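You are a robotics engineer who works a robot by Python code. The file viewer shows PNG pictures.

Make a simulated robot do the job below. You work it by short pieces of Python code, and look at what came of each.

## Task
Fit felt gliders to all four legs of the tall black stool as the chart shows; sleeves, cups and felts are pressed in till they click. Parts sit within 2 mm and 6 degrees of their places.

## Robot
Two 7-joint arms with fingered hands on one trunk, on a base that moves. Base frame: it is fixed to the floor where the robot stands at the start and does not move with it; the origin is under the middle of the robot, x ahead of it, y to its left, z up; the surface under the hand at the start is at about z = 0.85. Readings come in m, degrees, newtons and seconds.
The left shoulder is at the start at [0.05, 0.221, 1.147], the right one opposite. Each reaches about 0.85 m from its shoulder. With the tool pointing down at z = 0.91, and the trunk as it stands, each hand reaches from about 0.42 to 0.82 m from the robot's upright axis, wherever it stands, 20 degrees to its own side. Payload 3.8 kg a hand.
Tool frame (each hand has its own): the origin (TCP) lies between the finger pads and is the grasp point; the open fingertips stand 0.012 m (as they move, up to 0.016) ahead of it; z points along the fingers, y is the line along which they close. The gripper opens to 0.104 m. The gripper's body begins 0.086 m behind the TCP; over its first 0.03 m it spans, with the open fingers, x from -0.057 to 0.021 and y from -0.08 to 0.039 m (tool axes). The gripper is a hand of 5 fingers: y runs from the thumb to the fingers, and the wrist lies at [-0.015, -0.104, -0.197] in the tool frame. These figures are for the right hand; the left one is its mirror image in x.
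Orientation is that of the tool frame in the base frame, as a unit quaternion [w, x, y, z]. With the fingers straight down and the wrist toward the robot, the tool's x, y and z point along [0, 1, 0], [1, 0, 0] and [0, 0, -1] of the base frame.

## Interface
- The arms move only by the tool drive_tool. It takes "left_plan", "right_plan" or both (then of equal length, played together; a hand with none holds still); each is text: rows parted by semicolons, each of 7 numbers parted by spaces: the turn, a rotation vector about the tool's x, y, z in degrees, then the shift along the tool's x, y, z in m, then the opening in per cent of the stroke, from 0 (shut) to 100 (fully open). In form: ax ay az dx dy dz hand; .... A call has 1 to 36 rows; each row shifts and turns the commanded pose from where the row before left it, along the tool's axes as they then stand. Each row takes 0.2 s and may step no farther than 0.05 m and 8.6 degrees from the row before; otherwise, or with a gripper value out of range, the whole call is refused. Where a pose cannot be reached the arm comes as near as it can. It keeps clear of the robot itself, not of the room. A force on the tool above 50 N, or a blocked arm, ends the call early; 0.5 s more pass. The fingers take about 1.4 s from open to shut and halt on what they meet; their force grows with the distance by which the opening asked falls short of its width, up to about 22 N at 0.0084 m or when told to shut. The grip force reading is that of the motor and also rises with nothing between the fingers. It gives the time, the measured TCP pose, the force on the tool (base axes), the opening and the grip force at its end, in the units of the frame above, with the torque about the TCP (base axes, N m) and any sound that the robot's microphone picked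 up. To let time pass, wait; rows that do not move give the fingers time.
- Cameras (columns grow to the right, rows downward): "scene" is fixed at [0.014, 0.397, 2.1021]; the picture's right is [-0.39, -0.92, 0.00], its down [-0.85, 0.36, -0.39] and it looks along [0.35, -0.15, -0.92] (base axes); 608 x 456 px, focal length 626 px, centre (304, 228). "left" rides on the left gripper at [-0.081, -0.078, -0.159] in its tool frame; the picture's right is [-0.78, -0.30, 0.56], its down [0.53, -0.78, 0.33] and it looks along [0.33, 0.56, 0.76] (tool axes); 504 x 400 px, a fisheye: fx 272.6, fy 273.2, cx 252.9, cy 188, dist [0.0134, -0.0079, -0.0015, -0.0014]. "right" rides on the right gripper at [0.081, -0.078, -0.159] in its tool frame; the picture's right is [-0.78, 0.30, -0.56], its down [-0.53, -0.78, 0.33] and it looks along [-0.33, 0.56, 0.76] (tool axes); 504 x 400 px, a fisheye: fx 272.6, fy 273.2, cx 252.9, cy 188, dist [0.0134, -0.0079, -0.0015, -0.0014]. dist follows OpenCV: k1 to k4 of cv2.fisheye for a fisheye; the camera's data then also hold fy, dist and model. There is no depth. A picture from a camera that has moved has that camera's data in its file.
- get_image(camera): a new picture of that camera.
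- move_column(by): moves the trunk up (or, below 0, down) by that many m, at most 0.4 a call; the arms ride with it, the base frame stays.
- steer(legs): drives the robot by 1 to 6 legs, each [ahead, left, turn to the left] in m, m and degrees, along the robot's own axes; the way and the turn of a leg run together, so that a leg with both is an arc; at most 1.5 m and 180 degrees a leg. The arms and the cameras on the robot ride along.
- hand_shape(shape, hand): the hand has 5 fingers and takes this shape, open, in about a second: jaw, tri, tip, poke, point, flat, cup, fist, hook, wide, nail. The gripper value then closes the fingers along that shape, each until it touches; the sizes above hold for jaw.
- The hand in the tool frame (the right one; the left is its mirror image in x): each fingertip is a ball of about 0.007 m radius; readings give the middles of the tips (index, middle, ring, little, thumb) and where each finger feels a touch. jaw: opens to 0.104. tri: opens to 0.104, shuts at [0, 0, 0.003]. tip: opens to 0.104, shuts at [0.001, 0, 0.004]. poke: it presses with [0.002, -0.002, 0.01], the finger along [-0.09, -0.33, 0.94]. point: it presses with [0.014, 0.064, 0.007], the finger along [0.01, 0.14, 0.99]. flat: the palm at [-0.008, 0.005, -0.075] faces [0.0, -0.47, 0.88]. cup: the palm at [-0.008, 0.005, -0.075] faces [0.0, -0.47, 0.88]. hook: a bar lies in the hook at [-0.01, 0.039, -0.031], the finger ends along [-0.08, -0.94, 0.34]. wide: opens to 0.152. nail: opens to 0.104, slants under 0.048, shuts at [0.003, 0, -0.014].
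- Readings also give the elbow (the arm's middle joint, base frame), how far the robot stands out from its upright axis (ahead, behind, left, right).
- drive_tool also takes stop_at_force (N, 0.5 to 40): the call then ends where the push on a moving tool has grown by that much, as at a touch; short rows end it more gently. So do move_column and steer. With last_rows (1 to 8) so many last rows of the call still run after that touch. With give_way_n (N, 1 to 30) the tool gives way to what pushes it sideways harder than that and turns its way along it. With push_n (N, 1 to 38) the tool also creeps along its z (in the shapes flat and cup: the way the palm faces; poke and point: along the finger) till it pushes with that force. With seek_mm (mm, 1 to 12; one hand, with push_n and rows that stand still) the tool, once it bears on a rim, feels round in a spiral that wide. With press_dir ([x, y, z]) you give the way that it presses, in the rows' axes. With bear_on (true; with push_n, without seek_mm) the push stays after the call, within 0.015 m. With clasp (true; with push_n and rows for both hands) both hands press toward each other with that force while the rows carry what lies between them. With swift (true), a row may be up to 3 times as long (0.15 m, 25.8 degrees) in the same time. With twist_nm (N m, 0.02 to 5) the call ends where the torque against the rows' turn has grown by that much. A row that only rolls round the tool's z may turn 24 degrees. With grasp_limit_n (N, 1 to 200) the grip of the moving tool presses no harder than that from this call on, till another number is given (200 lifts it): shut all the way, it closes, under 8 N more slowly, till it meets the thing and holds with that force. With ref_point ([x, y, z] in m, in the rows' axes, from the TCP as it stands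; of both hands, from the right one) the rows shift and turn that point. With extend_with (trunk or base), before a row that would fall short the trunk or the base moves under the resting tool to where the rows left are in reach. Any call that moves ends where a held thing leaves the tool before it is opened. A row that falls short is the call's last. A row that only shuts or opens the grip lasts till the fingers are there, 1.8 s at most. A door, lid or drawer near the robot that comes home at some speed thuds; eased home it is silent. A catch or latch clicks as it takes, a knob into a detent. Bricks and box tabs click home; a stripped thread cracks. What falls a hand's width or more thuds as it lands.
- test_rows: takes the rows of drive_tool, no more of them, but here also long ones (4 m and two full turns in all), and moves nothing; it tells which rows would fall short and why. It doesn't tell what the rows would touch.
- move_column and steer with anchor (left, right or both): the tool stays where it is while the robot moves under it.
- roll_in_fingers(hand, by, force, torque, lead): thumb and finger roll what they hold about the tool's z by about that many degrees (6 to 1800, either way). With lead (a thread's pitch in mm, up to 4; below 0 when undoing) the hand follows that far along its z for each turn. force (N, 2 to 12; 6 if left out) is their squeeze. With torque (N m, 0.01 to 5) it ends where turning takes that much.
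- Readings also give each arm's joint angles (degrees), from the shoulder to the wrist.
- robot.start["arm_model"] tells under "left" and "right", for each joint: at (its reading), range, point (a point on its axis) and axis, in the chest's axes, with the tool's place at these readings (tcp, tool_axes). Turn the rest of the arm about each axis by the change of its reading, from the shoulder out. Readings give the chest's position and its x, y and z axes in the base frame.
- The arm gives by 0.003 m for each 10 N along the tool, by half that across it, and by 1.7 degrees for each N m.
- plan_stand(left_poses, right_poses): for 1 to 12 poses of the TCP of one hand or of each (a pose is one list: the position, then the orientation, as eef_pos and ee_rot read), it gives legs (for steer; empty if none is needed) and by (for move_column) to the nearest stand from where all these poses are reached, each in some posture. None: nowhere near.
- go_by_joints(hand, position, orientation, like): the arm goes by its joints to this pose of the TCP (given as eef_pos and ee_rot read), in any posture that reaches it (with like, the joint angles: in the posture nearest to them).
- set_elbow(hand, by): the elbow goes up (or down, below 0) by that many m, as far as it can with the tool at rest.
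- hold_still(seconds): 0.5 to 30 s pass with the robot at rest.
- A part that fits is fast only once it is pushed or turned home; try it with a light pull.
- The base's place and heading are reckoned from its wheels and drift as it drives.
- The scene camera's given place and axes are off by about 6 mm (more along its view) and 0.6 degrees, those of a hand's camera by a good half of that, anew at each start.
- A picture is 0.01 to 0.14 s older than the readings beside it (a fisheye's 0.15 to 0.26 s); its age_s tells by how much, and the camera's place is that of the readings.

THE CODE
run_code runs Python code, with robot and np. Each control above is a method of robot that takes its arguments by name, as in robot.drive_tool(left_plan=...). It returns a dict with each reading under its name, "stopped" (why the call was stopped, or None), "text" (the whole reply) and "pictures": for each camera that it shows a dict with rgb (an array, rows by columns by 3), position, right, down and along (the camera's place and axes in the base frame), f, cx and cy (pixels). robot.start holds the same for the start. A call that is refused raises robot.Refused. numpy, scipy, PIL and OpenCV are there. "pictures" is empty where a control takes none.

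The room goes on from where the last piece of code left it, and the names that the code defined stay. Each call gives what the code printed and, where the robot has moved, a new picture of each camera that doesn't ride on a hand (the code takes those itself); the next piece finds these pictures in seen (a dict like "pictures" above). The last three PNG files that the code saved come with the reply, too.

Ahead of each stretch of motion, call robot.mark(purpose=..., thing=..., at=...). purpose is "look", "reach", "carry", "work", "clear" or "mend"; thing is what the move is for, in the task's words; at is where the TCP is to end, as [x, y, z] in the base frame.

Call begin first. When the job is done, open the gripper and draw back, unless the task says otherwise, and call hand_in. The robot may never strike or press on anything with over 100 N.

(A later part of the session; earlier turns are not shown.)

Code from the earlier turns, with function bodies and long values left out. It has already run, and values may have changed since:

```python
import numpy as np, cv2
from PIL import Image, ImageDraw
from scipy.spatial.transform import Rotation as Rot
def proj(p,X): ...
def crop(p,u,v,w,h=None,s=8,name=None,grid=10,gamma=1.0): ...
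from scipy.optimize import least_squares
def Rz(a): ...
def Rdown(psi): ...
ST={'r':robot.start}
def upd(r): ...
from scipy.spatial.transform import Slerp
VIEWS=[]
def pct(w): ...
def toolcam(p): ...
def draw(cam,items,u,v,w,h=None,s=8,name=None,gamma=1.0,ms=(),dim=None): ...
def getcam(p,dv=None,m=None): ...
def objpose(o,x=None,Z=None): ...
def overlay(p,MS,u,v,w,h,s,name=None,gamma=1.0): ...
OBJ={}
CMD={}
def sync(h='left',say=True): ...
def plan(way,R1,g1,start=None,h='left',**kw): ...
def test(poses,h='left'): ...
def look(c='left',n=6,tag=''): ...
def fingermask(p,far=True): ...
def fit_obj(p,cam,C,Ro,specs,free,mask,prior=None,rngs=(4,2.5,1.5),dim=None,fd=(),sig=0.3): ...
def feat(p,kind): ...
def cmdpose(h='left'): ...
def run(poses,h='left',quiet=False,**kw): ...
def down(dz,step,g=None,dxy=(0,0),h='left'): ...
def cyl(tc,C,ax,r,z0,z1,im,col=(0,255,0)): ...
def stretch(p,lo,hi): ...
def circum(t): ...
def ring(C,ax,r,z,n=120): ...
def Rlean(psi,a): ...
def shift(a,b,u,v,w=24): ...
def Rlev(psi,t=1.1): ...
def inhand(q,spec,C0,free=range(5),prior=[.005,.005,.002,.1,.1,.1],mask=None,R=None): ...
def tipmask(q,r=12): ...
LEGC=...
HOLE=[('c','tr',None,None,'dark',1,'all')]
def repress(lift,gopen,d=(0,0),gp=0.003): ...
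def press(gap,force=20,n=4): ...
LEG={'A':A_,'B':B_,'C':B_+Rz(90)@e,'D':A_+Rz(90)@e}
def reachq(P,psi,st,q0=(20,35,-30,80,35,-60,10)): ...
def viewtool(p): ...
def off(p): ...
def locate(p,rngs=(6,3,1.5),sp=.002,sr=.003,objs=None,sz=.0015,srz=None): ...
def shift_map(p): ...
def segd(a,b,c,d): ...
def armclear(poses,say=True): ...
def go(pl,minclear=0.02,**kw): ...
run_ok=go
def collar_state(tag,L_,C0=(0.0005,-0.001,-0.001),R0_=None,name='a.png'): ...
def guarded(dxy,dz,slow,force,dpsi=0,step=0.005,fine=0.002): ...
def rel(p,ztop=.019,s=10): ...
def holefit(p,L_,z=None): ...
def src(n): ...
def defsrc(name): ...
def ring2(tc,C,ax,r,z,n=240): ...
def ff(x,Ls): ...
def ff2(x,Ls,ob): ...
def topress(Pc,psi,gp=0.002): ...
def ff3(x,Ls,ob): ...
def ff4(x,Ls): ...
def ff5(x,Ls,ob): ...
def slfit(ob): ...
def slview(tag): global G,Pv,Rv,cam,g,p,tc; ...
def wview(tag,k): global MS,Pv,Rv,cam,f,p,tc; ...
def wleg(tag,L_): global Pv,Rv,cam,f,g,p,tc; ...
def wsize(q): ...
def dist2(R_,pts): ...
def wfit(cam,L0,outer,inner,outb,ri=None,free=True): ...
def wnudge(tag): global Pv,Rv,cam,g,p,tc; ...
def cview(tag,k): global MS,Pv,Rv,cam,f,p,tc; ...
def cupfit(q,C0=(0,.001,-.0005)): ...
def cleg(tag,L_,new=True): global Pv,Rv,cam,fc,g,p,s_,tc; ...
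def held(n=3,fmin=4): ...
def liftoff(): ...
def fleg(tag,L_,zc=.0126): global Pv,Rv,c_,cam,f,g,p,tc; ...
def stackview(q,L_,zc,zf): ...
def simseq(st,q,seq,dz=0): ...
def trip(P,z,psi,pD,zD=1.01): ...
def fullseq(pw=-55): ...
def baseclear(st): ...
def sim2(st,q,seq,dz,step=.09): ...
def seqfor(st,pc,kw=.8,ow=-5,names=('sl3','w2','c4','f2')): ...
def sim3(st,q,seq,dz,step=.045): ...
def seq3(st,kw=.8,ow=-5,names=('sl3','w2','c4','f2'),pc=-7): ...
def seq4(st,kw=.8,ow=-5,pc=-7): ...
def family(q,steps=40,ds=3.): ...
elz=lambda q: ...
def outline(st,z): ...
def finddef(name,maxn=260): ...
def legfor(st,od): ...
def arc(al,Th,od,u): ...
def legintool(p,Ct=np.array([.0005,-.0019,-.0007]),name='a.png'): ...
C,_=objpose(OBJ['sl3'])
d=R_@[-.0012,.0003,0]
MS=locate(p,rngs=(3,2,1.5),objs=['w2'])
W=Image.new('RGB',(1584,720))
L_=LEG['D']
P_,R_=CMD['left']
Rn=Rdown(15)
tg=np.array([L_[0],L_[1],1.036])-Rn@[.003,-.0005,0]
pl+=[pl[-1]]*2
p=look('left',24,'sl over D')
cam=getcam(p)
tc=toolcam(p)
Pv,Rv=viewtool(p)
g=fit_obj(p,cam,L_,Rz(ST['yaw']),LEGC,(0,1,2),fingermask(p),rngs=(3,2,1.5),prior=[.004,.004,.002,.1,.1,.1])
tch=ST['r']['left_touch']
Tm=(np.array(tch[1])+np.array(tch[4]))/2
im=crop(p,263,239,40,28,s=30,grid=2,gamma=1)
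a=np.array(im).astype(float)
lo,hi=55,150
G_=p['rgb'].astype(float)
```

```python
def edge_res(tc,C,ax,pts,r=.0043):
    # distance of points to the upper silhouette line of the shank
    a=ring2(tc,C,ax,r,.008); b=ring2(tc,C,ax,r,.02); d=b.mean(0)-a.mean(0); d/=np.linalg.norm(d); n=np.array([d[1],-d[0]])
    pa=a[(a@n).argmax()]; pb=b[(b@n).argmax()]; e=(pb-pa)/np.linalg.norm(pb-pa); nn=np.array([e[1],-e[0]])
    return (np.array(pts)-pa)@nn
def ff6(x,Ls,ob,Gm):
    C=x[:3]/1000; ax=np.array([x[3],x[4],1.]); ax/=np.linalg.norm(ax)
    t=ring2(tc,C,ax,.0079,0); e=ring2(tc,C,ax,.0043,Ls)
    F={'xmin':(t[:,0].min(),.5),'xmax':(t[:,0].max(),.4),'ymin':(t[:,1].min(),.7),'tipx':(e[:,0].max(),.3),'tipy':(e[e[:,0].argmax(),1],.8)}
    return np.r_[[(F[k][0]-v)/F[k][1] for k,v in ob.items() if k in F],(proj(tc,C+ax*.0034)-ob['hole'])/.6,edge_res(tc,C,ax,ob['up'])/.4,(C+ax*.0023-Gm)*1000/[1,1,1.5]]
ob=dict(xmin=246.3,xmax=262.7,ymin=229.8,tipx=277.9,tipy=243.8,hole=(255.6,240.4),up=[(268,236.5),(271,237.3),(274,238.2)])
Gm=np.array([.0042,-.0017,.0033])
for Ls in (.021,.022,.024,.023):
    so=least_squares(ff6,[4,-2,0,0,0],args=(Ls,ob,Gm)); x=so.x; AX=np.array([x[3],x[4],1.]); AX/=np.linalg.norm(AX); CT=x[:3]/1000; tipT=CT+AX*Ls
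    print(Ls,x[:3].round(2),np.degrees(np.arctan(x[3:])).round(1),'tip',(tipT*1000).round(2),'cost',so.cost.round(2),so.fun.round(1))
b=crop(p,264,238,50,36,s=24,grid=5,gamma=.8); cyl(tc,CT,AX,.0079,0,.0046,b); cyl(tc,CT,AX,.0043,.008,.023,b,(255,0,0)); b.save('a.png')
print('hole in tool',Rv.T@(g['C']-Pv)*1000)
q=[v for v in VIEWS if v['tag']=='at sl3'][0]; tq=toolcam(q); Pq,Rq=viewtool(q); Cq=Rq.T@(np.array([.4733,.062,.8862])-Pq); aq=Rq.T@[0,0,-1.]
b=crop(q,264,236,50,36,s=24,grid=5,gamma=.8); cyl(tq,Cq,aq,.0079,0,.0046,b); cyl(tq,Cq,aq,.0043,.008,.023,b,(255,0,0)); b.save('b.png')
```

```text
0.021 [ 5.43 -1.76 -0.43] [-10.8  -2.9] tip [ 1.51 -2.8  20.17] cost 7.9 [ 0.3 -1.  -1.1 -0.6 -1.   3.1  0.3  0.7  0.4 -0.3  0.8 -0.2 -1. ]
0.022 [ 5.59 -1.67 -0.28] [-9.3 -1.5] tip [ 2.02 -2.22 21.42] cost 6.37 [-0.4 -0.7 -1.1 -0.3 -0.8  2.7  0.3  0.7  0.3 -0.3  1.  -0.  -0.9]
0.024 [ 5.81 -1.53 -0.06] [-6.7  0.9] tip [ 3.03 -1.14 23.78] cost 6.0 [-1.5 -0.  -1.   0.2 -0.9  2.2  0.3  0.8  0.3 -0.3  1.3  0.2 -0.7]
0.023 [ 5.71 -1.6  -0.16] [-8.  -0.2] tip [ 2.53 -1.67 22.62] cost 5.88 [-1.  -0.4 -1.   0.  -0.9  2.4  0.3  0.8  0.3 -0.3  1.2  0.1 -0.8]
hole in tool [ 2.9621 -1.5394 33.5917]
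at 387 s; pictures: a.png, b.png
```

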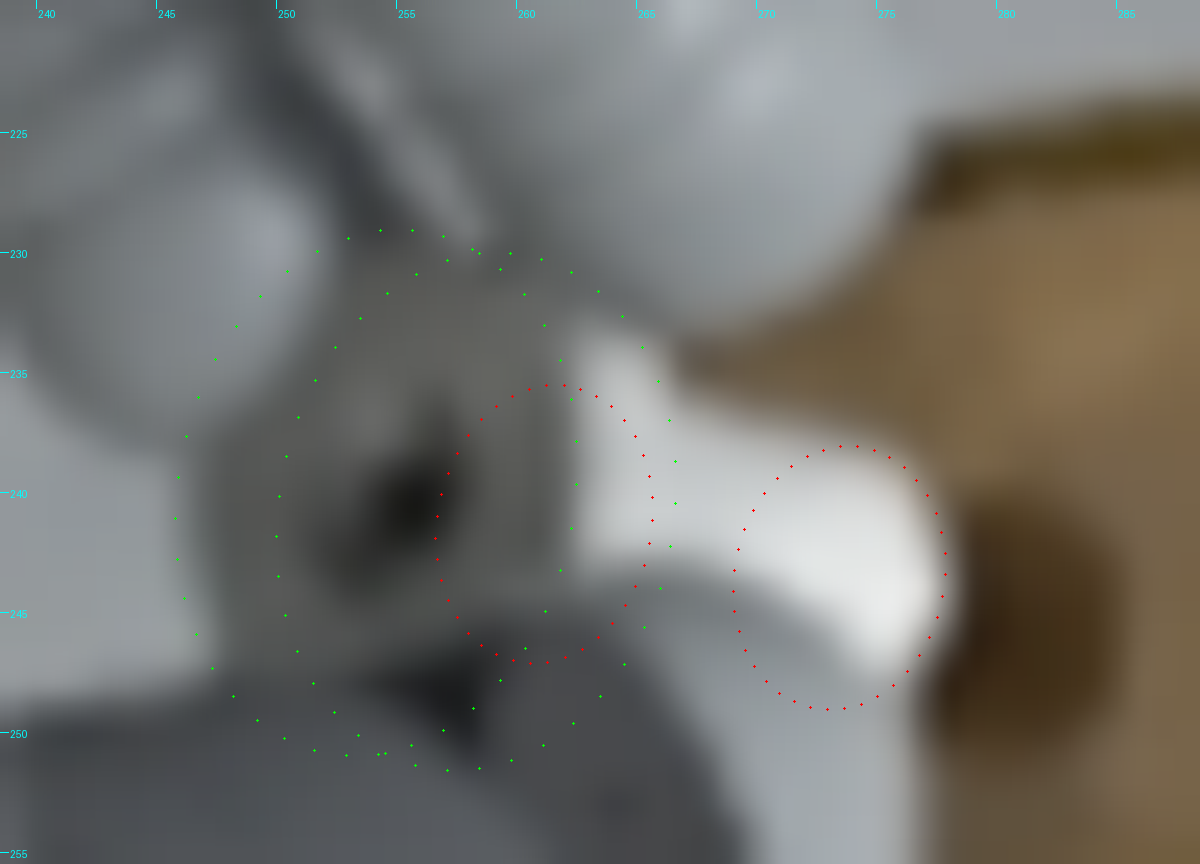

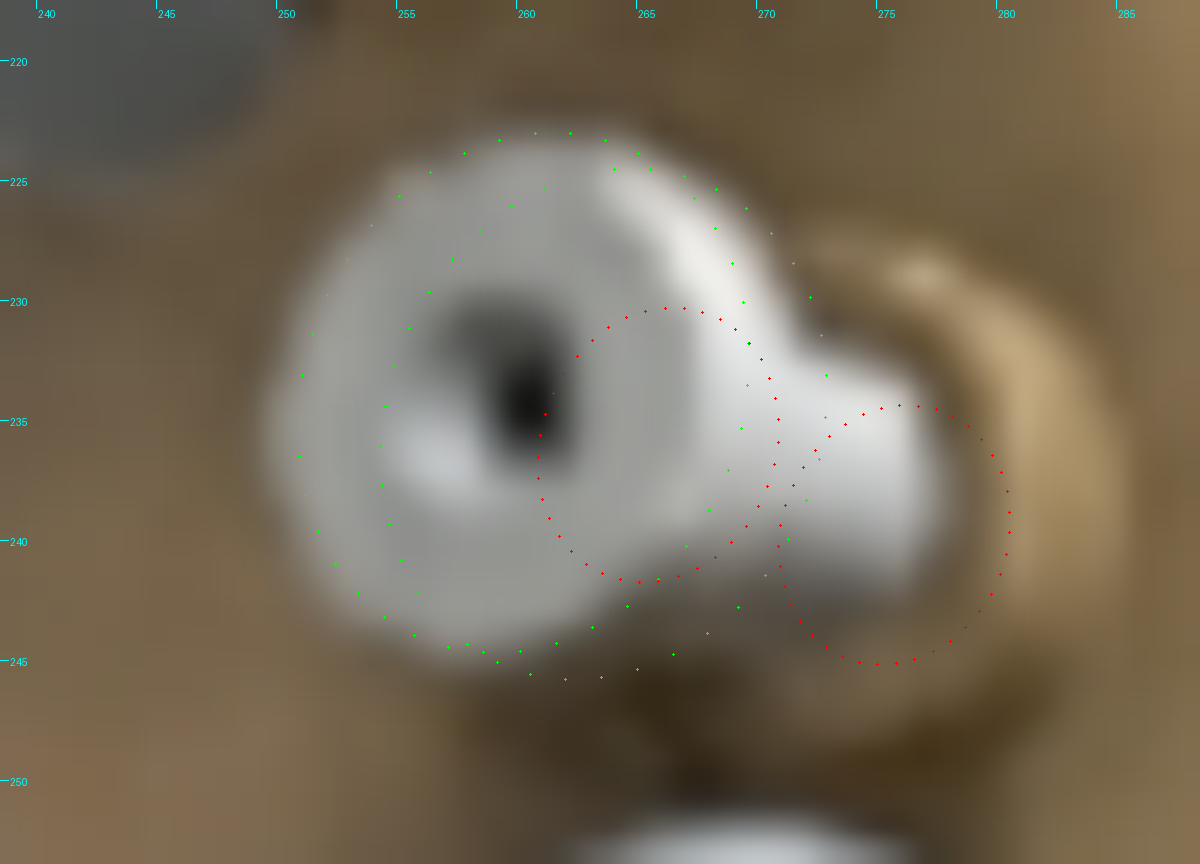

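```python
H=np.array([.8011,.748,1.0]); CT=np.array([.0055,-.0018,-.0005]); AX=np.array([-.145,-.01,1]); AX/=np.linalg.norm(AX); tipT=np.array([.0023,-.0019,.0221])
camT=np.array(tc['position']) if isinstance(tc,dict) and 'position' in tc else None; print(camT, type(tc), tc.keys() if isinstance(tc,dict) else '')
rayT=tipT-camT; rayT/=np.linalg.norm(rayT)
Rn=Rlean(15,AX*[.85,.85,1]); rw=Rn@rayT; rw=rw/-rw[2]; print(rw)
o_=off(p)
tgt=H-rw*0.0035-Rn@tipT-o_*[.6,.6,.8]
robot.mark(purpose='work',thing='white sleeve',at=[tgt[0],tgt[1],1.013])
pl=plan([tgt],Rn,0,v=0.004,vr=2.5); pl+=[pl[-1]]*2; print(len(pl),(tgt-CMD['left'][0])*1000,test(pl)); armclear(pl)
run(pl,stop_at_force=3)
def slview2(tag):
    global p,cam,tc,Pv,Rv,g
    p=look('left',24,tag); cam=getcam(p); tc=toolcam(p); Pv,Rv=viewtool(p); print(off(p)*1000,Pv,p['tips'][[0,1,4]].tolist())
    g=fit_obj(p,cam,H,Rz(ST['yaw']),LEGC,(0,1),fingermask(p),rngs=(3,2,1.5),prior=[.004,.004,.001,.1,.1,.1])
    g3=fit_obj(p,cam,H,Rz(ST['yaw']),LEGC,(0,1,2),fingermask(p),rngs=(3,2,1.5),prior=[.004,.004,.002,.1,.1,.1])
    nd=g['C']-(Pv+Rv@tipT); rw=Rv@rayT; rw=rw/-rw[2]
    print(g['C'],g['med'],g['n'],g3['C'],'hole in tool',Rv.T@(g['C']-Pv)*1000,'need',nd*1000,'off ray',(nd+rw*nd[2])*1000,'axis',Rv@AX)
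    b=crop(p,266,238,54,38,s=24,grid=5,gamma=.8); cyl(tc,CT,AX,.0079,0,.0046,b); cyl(tc,tipT,AX,.0043,0,0,b,(255,0,0)); cyl(cam,g['C'],[0,0,1],.0049,0,0,b,(0,255,255)); b.save('a.png')
    return nd,rw
nd,rw=slview2('sl near D')
```

```text
[-0.0773 -0.0798 -0.159 ] <class 'dict'> dict_keys(['position', 'Rc', 'f', 'fy', 'cx', 'cy', 'dist', 'model', 'rgb', 'cam'])
[ 0.2984  0.6981 -1.    ]
8 [-0.0017 -4.1932 -9.0436] every row is in reach
   arm clearance (np.float64(0.183), 'D fore', 5) end q [ 30.  87. -56.  57.  79. -33.  25.] elbow [0.401 0.657 1.347]
t 389.1 P [0.8032 0.741  1.0252] psi 15.03 z [-0.0219  0.1224] F [-0.6, -0.1, -0.2] T [0.0, 0.01, -0.03] w 0.0079 g 2.9 stop None
    q [29.8, 86.8, -56.4, 57.1, 78.8, -32.2, 25.6] elb [0.4027, 0.6568, 1.3473]
     left_mean force [-0.14, 0.18, 0.41]
     left_touch [None, [0.0063, 0.0054, 0.0038], None, None, [0.002, -0.0094, 0.0025]]
     right_mean force [-0.18, 0.16, -0.33]
     left joints allow a turn about the tool's z of [0.0, -70.0]
[-0.3786  0.1984 -2.0271] [0.8021 0.7412 1.0249] [[-0.0085, 0.0056, 0.0032], [0.0088, 0.0105, 0.0045], [-0.0001, -0.0152, 0.0029]]
[0.8012 0.748  1.    ] 0.1296194213203963 19 [0.8011 0.7479 1.0002] hole in tool [ 3.6926  0.6711 25.5845] need [ 2.0461  2.4224 -3.2615] off ray [1.0691 0.1399 0.    ] axis [ 0.0054 -0.0201 -0.9998]
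at 389 s; pictures: scene, a.png
```

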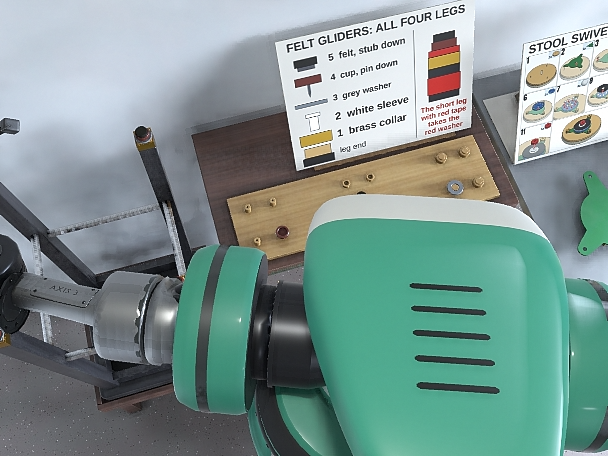

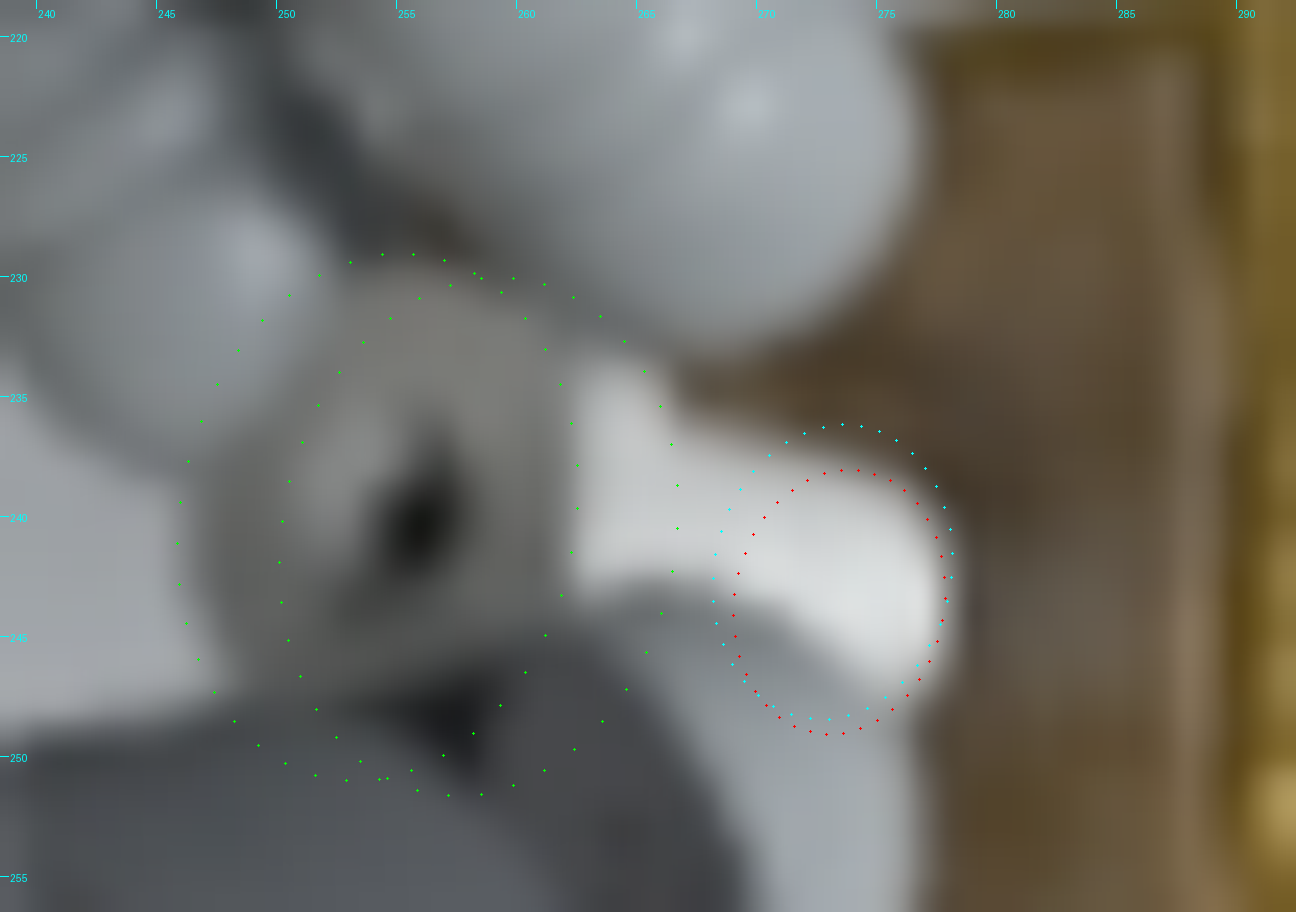

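```python
P_,R_=CMD['left']; d=nd-rw*0.0012
pl=[(P_+d*[.7,.5,.4],R_,0),(P_+d,R_,0),(P_+d,R_,0),(P_+d,R_,0)]
run(pl,stop_at_force=2)
nd,rw=slview2('sl near D2')
```

```text
t 390.1 P [0.8044 0.7436 1.0232] psi 15.03 z [-0.0219  0.1224] F [-0.3, 0.9, -0.1] T [-0.03, 0.01, 0.01] w 0.0079 g 3.1 stop None
    q [30.2, 85.7, -56.0, 55.5, 79.2, -32.4, 24.1] elb [0.4026, 0.6555, 1.3447]
     left_mean force [-0.2, -0.27, -0.16]
     left_touch [None, [0.0069, 0.0049, 0.0041], None, None, [0.0014, -0.009, 0.0039]]
     right_mean force [-0.18, 0.19, 0.01]
     left joints allow a turn about the tool's z of [0.0, -70.0]
[ 0.0176  0.4104 -2.2532] [0.8042 0.743  1.0226] [[-0.0085, 0.0056, 0.0032], [0.0088, 0.0105, 0.0045], [-0.0001, -0.0152, 0.0029]]
[0.8008 0.7485 1.    ] 0.10768677905854025 21 [0.8008 0.7486 0.9999] hole in tool [ 3.3561 -2.0703 23.2093] need [-0.4626  1.102  -0.9729] off ray [-0.7537  0.4208  0.    ] axis [ 0.0057 -0.0202 -0.9998]
at 390 s; pictures: scene, a.png
```

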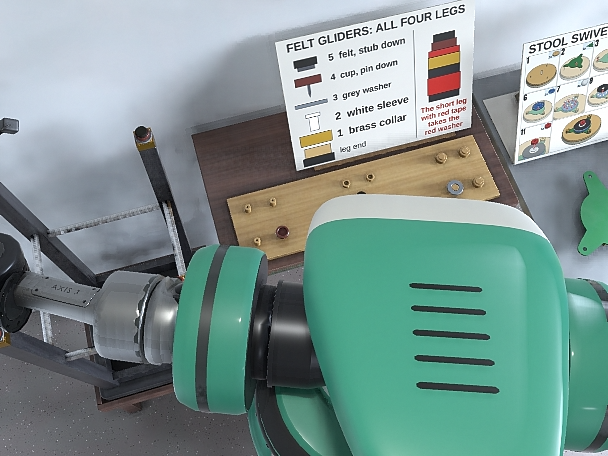

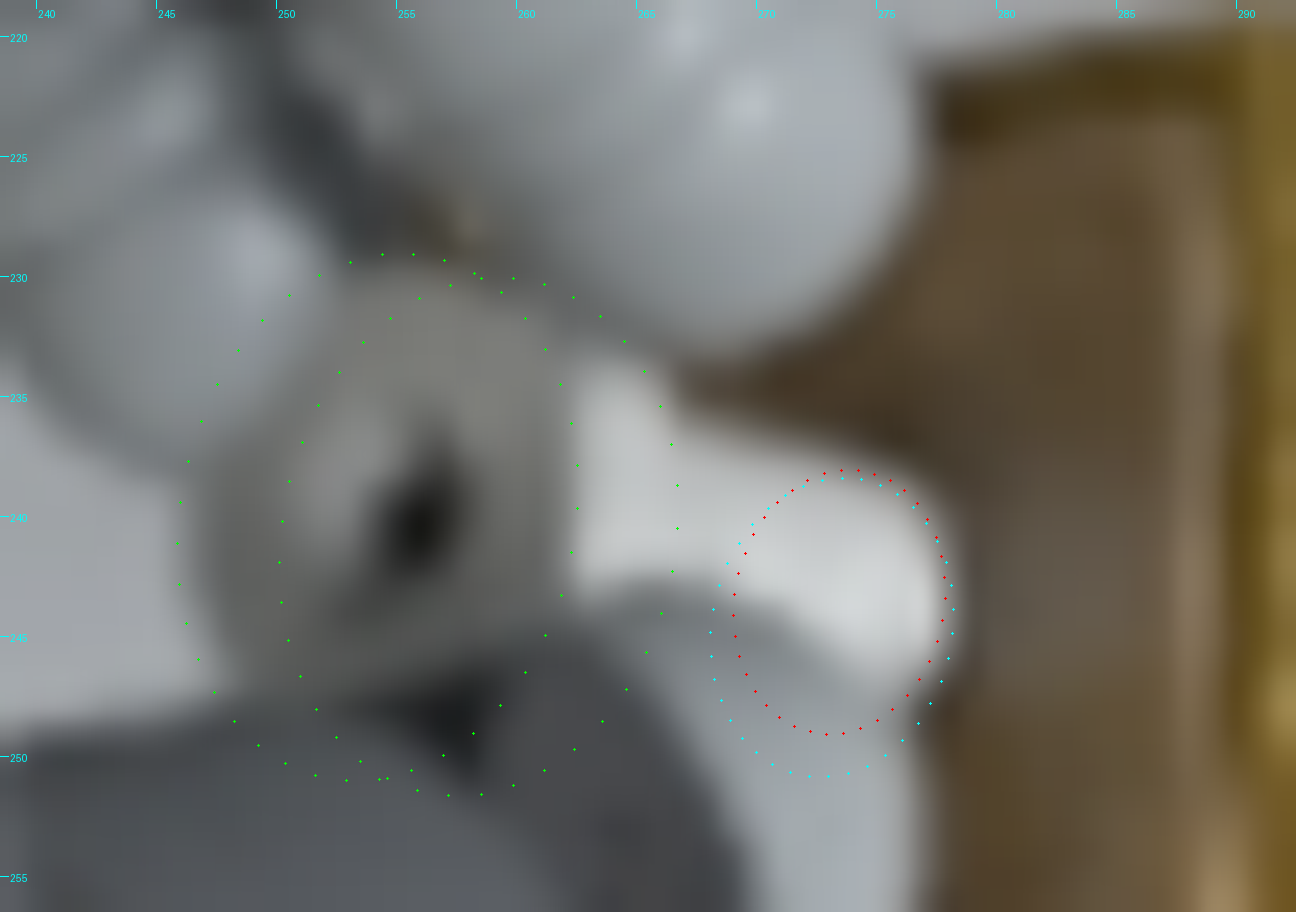

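```python
P_,R_=CMD['left']; d=np.array([-.0005,.0013,-.0012])
pl=[(P_+d*[1,.7,.3],R_,0),(P_+d,R_,0),(P_+d,R_,0),(P_+d,R_,0)]
run(pl,stop_at_force=2)
nd,rw=slview2('sl mouth D')
```

```text
t 391.1 P [0.8033 0.7439 1.0232] psi 15.03 z [-0.0219  0.1224] F [-1.5, -1.2, 0.1] T [-0.02, -0.01, -0.01] w 0.0079 g 3.4 stop None
    q [30.0, 85.8, -56.1, 55.4, 79.5, -32.2, 23.9] elb [0.4026, 0.6555, 1.3447]
     left_mean force [0.34, -0.16, 0.12]
     left_touch [None, [0.0059, 0.005, 0.0028], None, None, [0.0017, -0.0093, 0.0033]]
     right_mean force [0.01, 0.14, 0.28]
     left joints allow a turn about the tool's z of [0.0, -70.0]
[-0.1798 -0.3701 -1.249 ] [0.8035 0.7436 1.0224] [[-0.0085, 0.0056, 0.0032], [0.0088, 0.0105, 0.0045], [-0.0001, -0.0152, 0.0029]]
[0.8008 0.7475 1.    ] 0.18485779417277898 24 [0.8008 0.7476 0.9998] hole in tool [ 1.716  -1.7915 22.8095] need [ 0.2404 -0.4458 -0.7744] off ray [ 0.0085 -0.9874  0.    ] axis [ 0.0059 -0.0206 -0.9998]
at 391 s; pictures: scene, a.png
```

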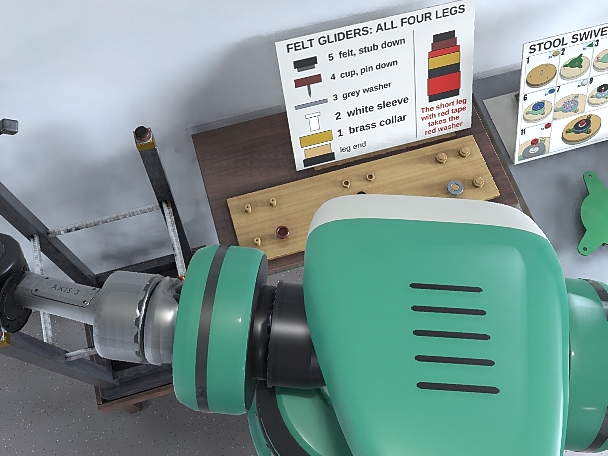

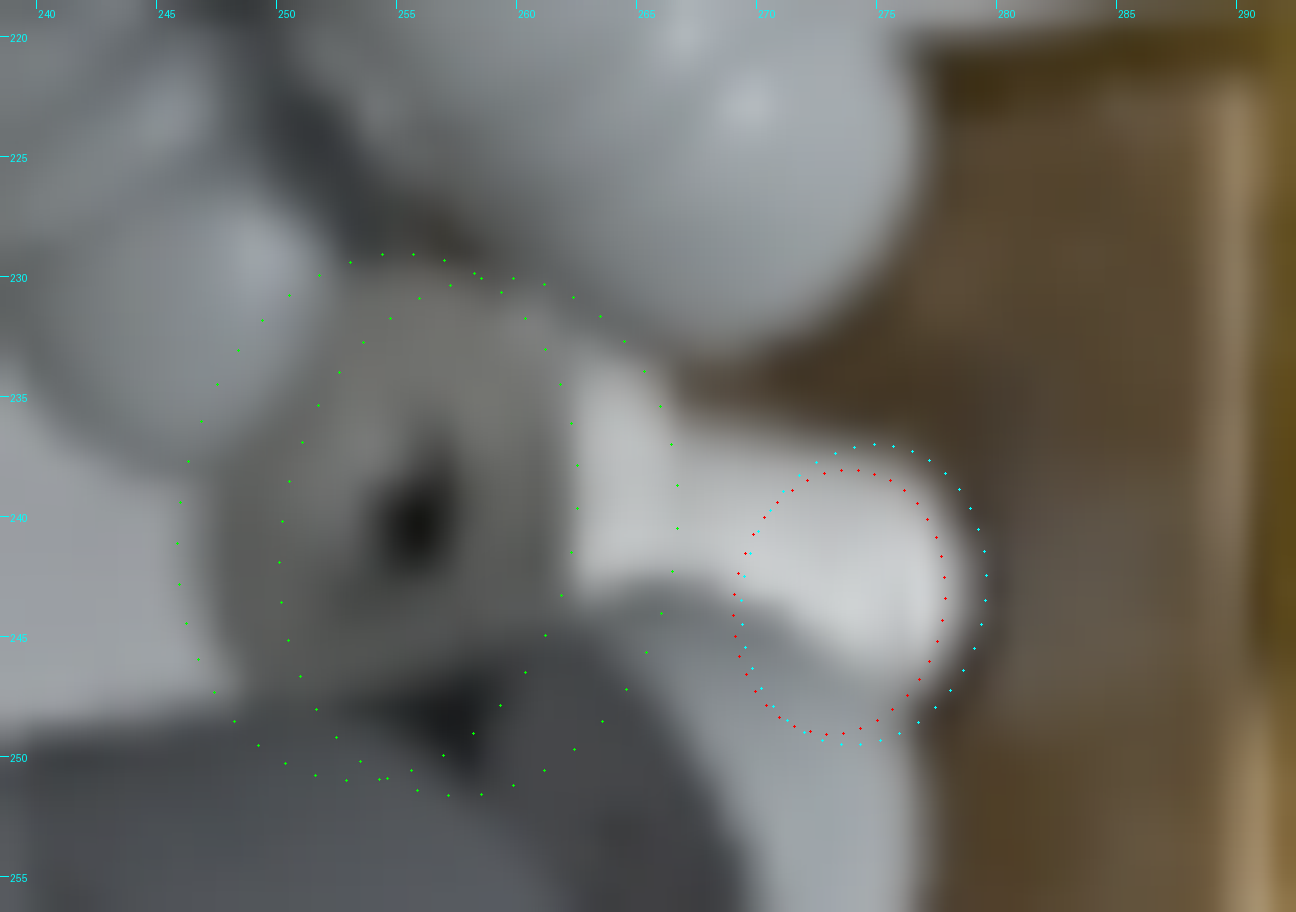

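```python
P_,R_=CMD['left']; d=np.array([0,-.0002,0])
pl=[(P_+d+[0,0,-z],R_,0) for z in (.001,.002,.003,.0045,.006,.0075,.009)]; pl+=[pl[-1]]*2
run(pl,stop_at_force=2.5)
nd,rw=slview2('sl in D')
```

```text
t 393.1 P [0.8044 0.7442 1.0145] psi 15.03 z [-0.0219  0.1224] F [-0.4, -0.4, 0.7] T [-0.01, -0.01, -0.03] w 0.0051 g 4.7 stop None
    q [29.7, 84.6, -56.2, 54.1, 79.4, -31.4, 23.6] elb [0.4055, 0.6516, 1.3393]
     left_mean force [-0.24, -0.34, -0.15]
     left_touch [[-0.0031, 0.0004, 0.0048], [0.007, 0.0051, 0.0037], None, None, [0.0014, -0.0089, 0.0035]]
     right_mean force [0.13, 0.35, 0.12]
     left joints allow a turn about the tool's z of [0.0, -70.0]
[ 0.4245 -0.0707 -0.4583] [0.8041 0.7437 1.0142] [[-0.0084, 0.004, 0.0046], [0.0091, 0.0088, 0.0041], [-0.0013, -0.0138, 0.0031]]
[0.8019 0.7484 1.    ] 0.2876252818488386 22 [0.8019 0.7484 0.9999] hole in tool [ 3.3338 -1.021  14.7471] need [0.7435 0.3283 7.4328] off ray [2.9699 5.5305 0.    ] axis [ 0.0058 -0.0202 -0.9998]
at 393 s; pictures: scene, a.png
```

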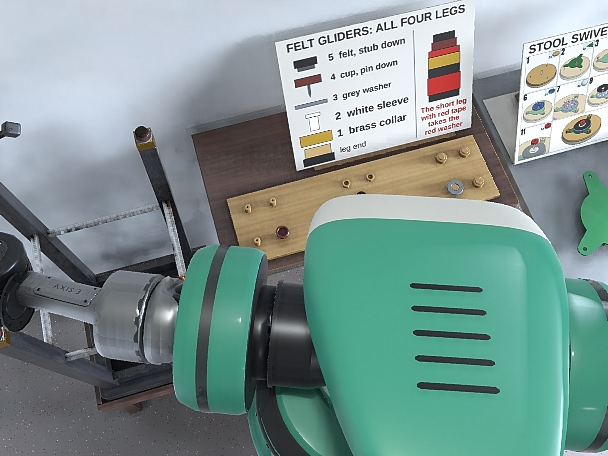

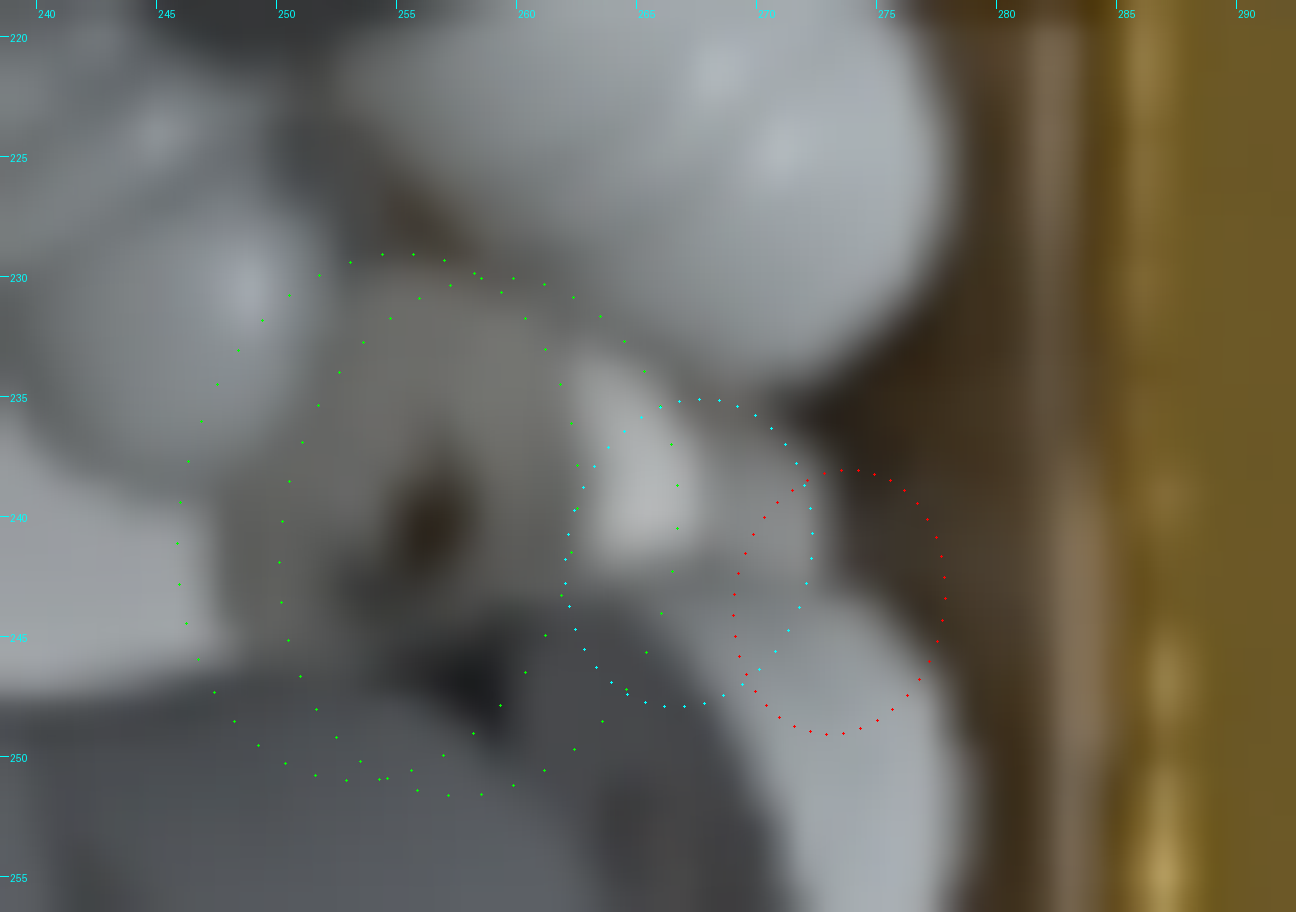

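```python
P_,R_=CMD['left']; Rn=Rdown(15); sl_=Slerp([0,1],Rot.from_matrix([R_,Rn])); g_=pct(.026)
Pc=np.array([H[0],H[1],1.0225])-Rn@[0,.0008,0]
pl=[(P_+[0,0,.0003],R_,pct(.016)),(P_+[0,0,.001],R_,g_),(P_+(Pc-P_)*.3,sl_(.3).as_matrix(),g_),(P_+(Pc-P_)*.7,sl_(.7).as_matrix(),g_),(Pc,Rn,g_),(Pc,Rn,g_),(Pc,Rn,g_)]
run(pl,grasp_limit_n=200)
p=look('left',12,'sl dropped D'); cam=getcam(p); Pv,Rv=viewtool(p); print(off(p)*1000,Pv)
g=fit_obj(p,cam,H,Rz(ST['yaw']),LEGC,(0,1),fingermask(p),rngs=(3,2,1.5)); print(g['C'],g['med'],g['n'],'hole in tool',Rv.T@(g['C']-Pv)*1000)
im=draw(cam,[(g['C'],Rz(ST['yaw']),LEGC)],272,238,76,66,13,gamma=.7); cyl(cam,g['C'],[0,0,1],.008,0.002,.0066,im,(255,0,0)); im.save('a.png')
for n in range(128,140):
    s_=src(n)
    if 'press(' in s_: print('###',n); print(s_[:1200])
```

```text
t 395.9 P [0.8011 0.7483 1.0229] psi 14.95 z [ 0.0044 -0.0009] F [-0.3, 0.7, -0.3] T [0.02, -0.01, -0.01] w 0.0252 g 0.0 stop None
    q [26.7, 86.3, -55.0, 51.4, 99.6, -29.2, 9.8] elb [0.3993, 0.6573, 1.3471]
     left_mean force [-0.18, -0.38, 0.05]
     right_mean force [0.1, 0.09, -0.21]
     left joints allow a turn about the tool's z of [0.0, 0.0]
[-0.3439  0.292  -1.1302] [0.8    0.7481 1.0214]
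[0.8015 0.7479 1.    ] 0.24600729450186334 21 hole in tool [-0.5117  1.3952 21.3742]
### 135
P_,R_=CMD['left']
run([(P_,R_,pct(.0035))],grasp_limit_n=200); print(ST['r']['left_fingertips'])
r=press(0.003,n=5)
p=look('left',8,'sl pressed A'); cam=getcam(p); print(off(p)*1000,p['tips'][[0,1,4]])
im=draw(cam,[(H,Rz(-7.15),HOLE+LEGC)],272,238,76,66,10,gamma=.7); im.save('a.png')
at 396 s; pictures: scene, a.png
```

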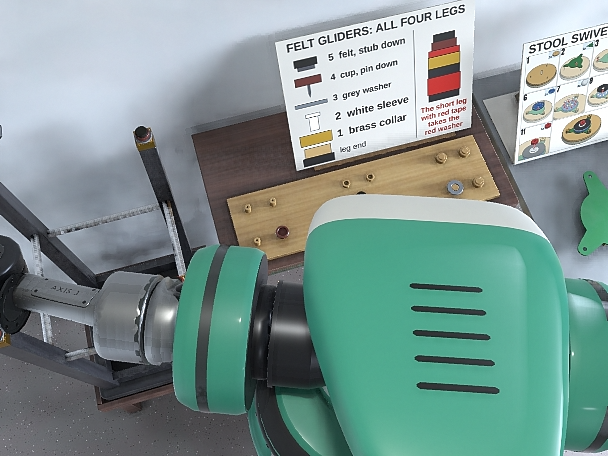

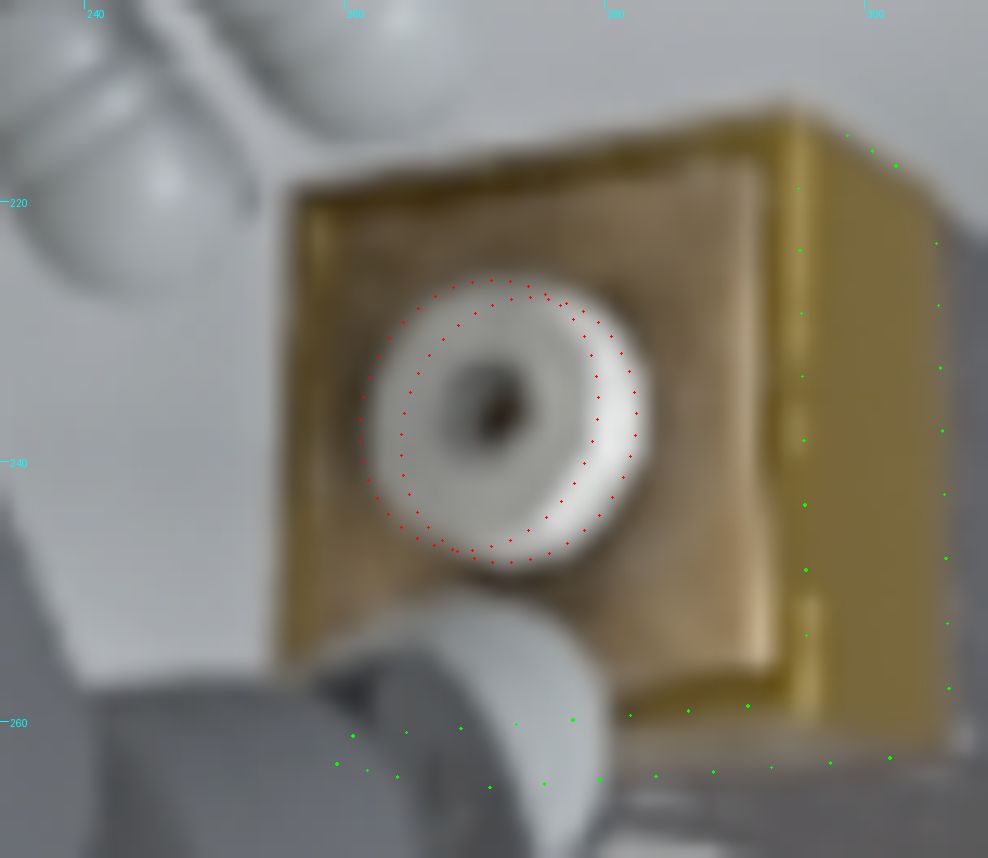

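```python
robot.mark(purpose='work',thing='white sleeve',at=[H[0],H[1],1.014])
P_,R_=CMD['left']
run([(P_+R_@[-.0003,.0005,0],R_,pct(.0035))],grasp_limit_n=200); print(ST['r']['left_fingertips'])
r=press(0.004,n=5); print([l for l in r['text'].split('\n') if 'heard' in l or 'sound' in l])
p=look('left',8,'sl pressed D'); cam=getcam(p); print(off(p)*1000,p['tips'][[0,1,4]])
im=draw(cam,[(H,Rz(ST['yaw']),HOLE+LEGC)],272,238,76,66,10,gamma=.7); im.save('a.png')
```

```text
t 397.2 P [0.8019 0.748  1.0243] psi 14.95 z [ 0.0044 -0.0009] F [0.5, 0.3, 0.1] T [0.02, 0.02, 0.04] w 0.006 g 0.0 stop None
    q [27.0, 86.1, -54.8, 51.2, 99.2, -29.4, 9.7] elb [0.4013, 0.6563, 1.3432]
     left joints allow a turn about the tool's z of [0.0, 0.0]
[[-0.0079, 0.0069, 0.0025], [0.0092, 0.0071, 0.0029], [0.0253, -0.0074, -0.0555], [0.0362, -0.0079, -0.0617], [-0.0001, -0.0067, 0.0018]]
t 398.9 P [0.8028 0.7493 1.0123] psi 15.28 z [0.0184 0.001 ] F [0.9, -0.3, 18.8] T [0.07, 0.03, 0.0] w 0.0057 g 5.8 stop None
    q [26.9, 83.4, -54.2, 47.8, 99.8, -28.3, 7.5] elb [0.4053, 0.6527, 1.3338]
     left_mean force [1.81, -0.41, 16.23]
     left_touch [[-0.0066, 0.0047, 0.0087], [0.0049, 0.0031, 0.0091], None, None, [0.0008, -0.0079, 0.009]]
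     right_mean force [-0.14, 0.11, 0.05]
     left joints allow a turn about the tool's z of [0.0, 0.0]
     heard snap
   sync d [  0.15   0.61 -18.62] [-0.09 -0.02 -0.03]
   cmd [0.801  0.7482 0.9999]
['heard: snap']
[ 1.6875  0.7178 12.1154] [[-0.0082  0.0068  0.0043]
 [ 0.0086  0.0067  0.0025]
 [-0.0002 -0.0079  0.0022]]
at 399 s; pictures: scene, a.png
```

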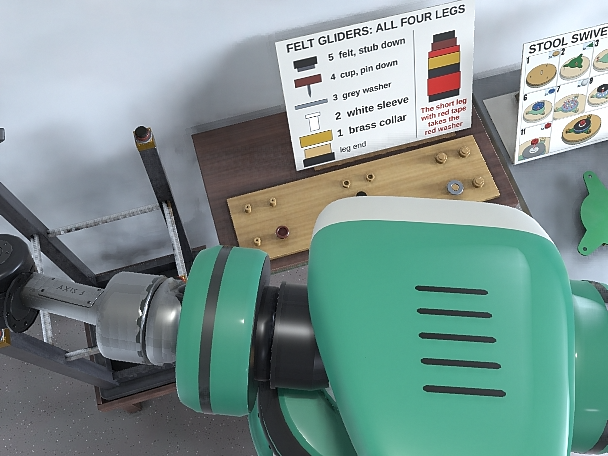

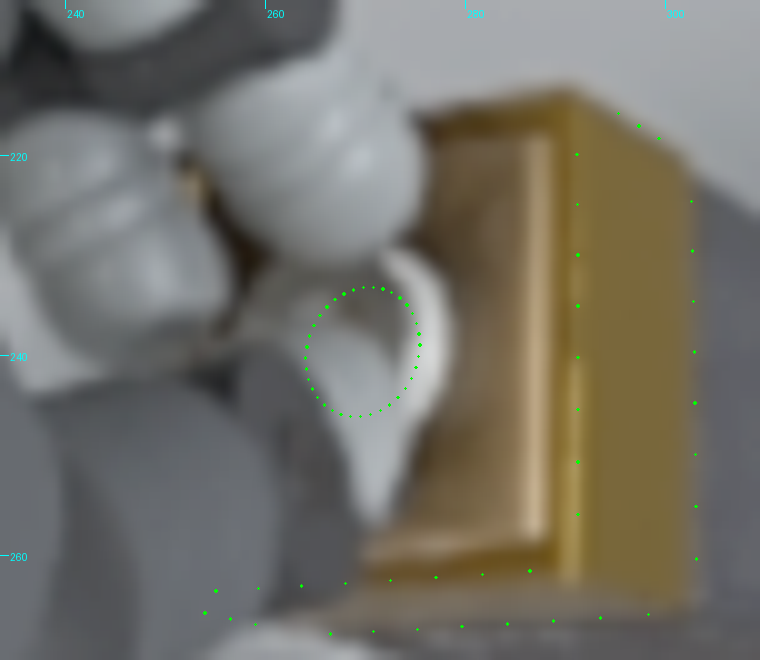

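```python
robot.mark(purpose='clear',thing='white sleeve',at=[0.775,0.715,1.075])
P_,R_=CMD['left']; g_=ST['g_left']
pl=[(P_+[0,0,.010],R_,g_+1),(P_+[0,0,.024],R_,g_+4),(P_+[-.001,-.001,.042],R_,g_+8),(P_+[-.008,-.009,.060],R_,g_+16),(P_+[-.020,-.024,.072],R_,g_+25),(P_+[-.028,-.035,.076],R_,g_+30)]
run_ok(pl)
p=look('left',10,'sl done D'); cam=getcam(p); crop(p,280,200,120,120,s=8,name='b.png',gamma=.8)
r=upd(robot.hand_shape(shape='nail',hand='left')); ST['g_left']=100; sync()
C,_=objpose(OBJ['w2']); print(C); Rn=Rdown(-61)
robot.mark(purpose='reach',thing='grey washer',at=[C[0],C[1],0.861])
tg=np.array([C[0],C[1],0.893])-Rn@[-.0013,-.0006,0]
pl=plan([[0.68,0.54,1.085],[0.56,0.27,1.07],[C[0]+.008,C[1]+.04,0.99],tg],Rn,pct(0.044),rad=[0.08,0.1,0.07],turn=(0.03,0.85),grip=(0.0,0.4),v=.045); pl+=[pl[-1]]*2
print(len(pl),test(pl+[(tg-[0,0,.034],Rn,40)])); armclear(pl+[(tg-[0,0,.034],Rn,40)])
```

```text
arm clearance (np.float64(0.168), 'D fore', 0) end q [ 24. 101. -57.  73.  93. -28.  28.] elbow [0.371 0.672 1.412]
t 400.6 P [0.7706 0.7123 1.0758] psi 15.11 z [0.0024 0.0032] F [-0.3, -0.4, -0.4] T [-0.01, -0.02, 0.02] w 0.0344 g 0.1 stop None
    q [23.2, 102.3, -57.0, 74.7, 91.1, -27.6, 31.4] elb [0.3705, 0.6742, 1.4184]
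     left joints allow a turn about the tool's z of [0.0, -100.0]
   sync d [ 0.05 -0.    0.  ] [-0.   -0.    0.01]
[ 0.4447 -0.1605  0.876 ]
27 every row is in reach
   arm clearance (np.float64(0.089), 'B elbow', 18) end q [ 45. -15. -73.  36.  19. -38.  34.] elbow [0.35  0.235 1.185]
at 402 s; pictures: scene, b.png
```

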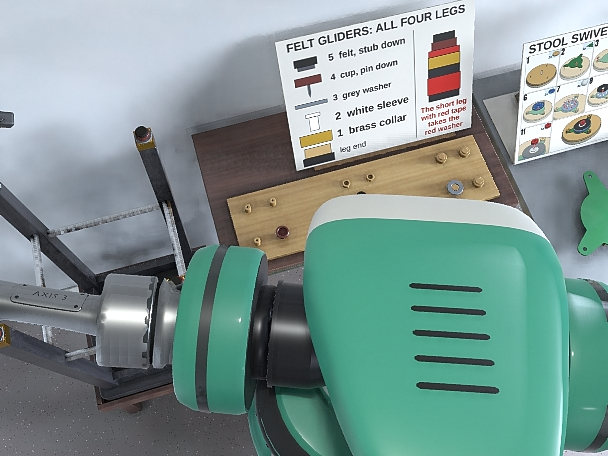

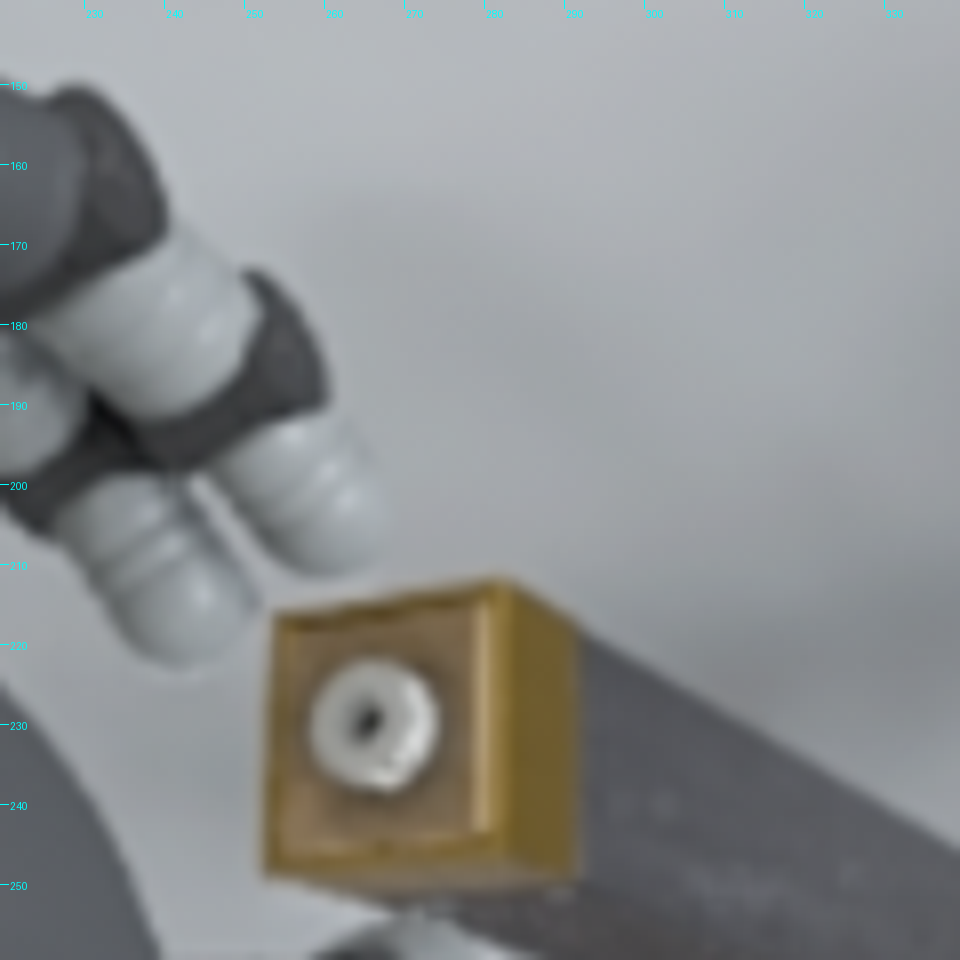

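```python
run_ok(pl)
wview('over w2','w2'); print(wsize.__name__)
overlay(p,MS,290,240,300,240,4,'a.png')
```

```text
arm clearance (np.float64(0.089), 'B elbow', 18) end q [ 45. -10. -72.  48.  20. -45.  36.] elbow [0.368 0.252 1.182]
t 409.2 P [ 0.4459 -0.1617  0.8921] psi -61.15 z [-0.0005  0.0019] F [0.4, -0.5, 0.1] T [-0.01, -0.01, 0.03] w 0.0432 g 0.0 stop None
    q [51.8, -9.2, -85.1, 47.2, 28.8, -42.6, 43.1] elb [0.3829, 0.2463, 1.203]
     left_mean force [0.01, -0.48, 0.2]
     right_mean force [-0.07, 0.06, 0.41]
     left joints allow a turn about the tool's z of [20.0, -20.0]
   locate dv [-0.57 -1.04 -0.62] [-0.    0.01  0.  ] med px 0.25 ['w2']
[ 0.4459 -0.1617  0.8921] [-2.0207 -2.0058 -1.9408] [ 0.4441 -0.1624  0.8911] washer top in tool [ 1.44 -1.33 15.1 ] [[-0.001, 0.0291, -0.0137], [-0.0014, -0.0298, -0.0148]]
wsize
at 409 s; pictures: scene, a.png
```

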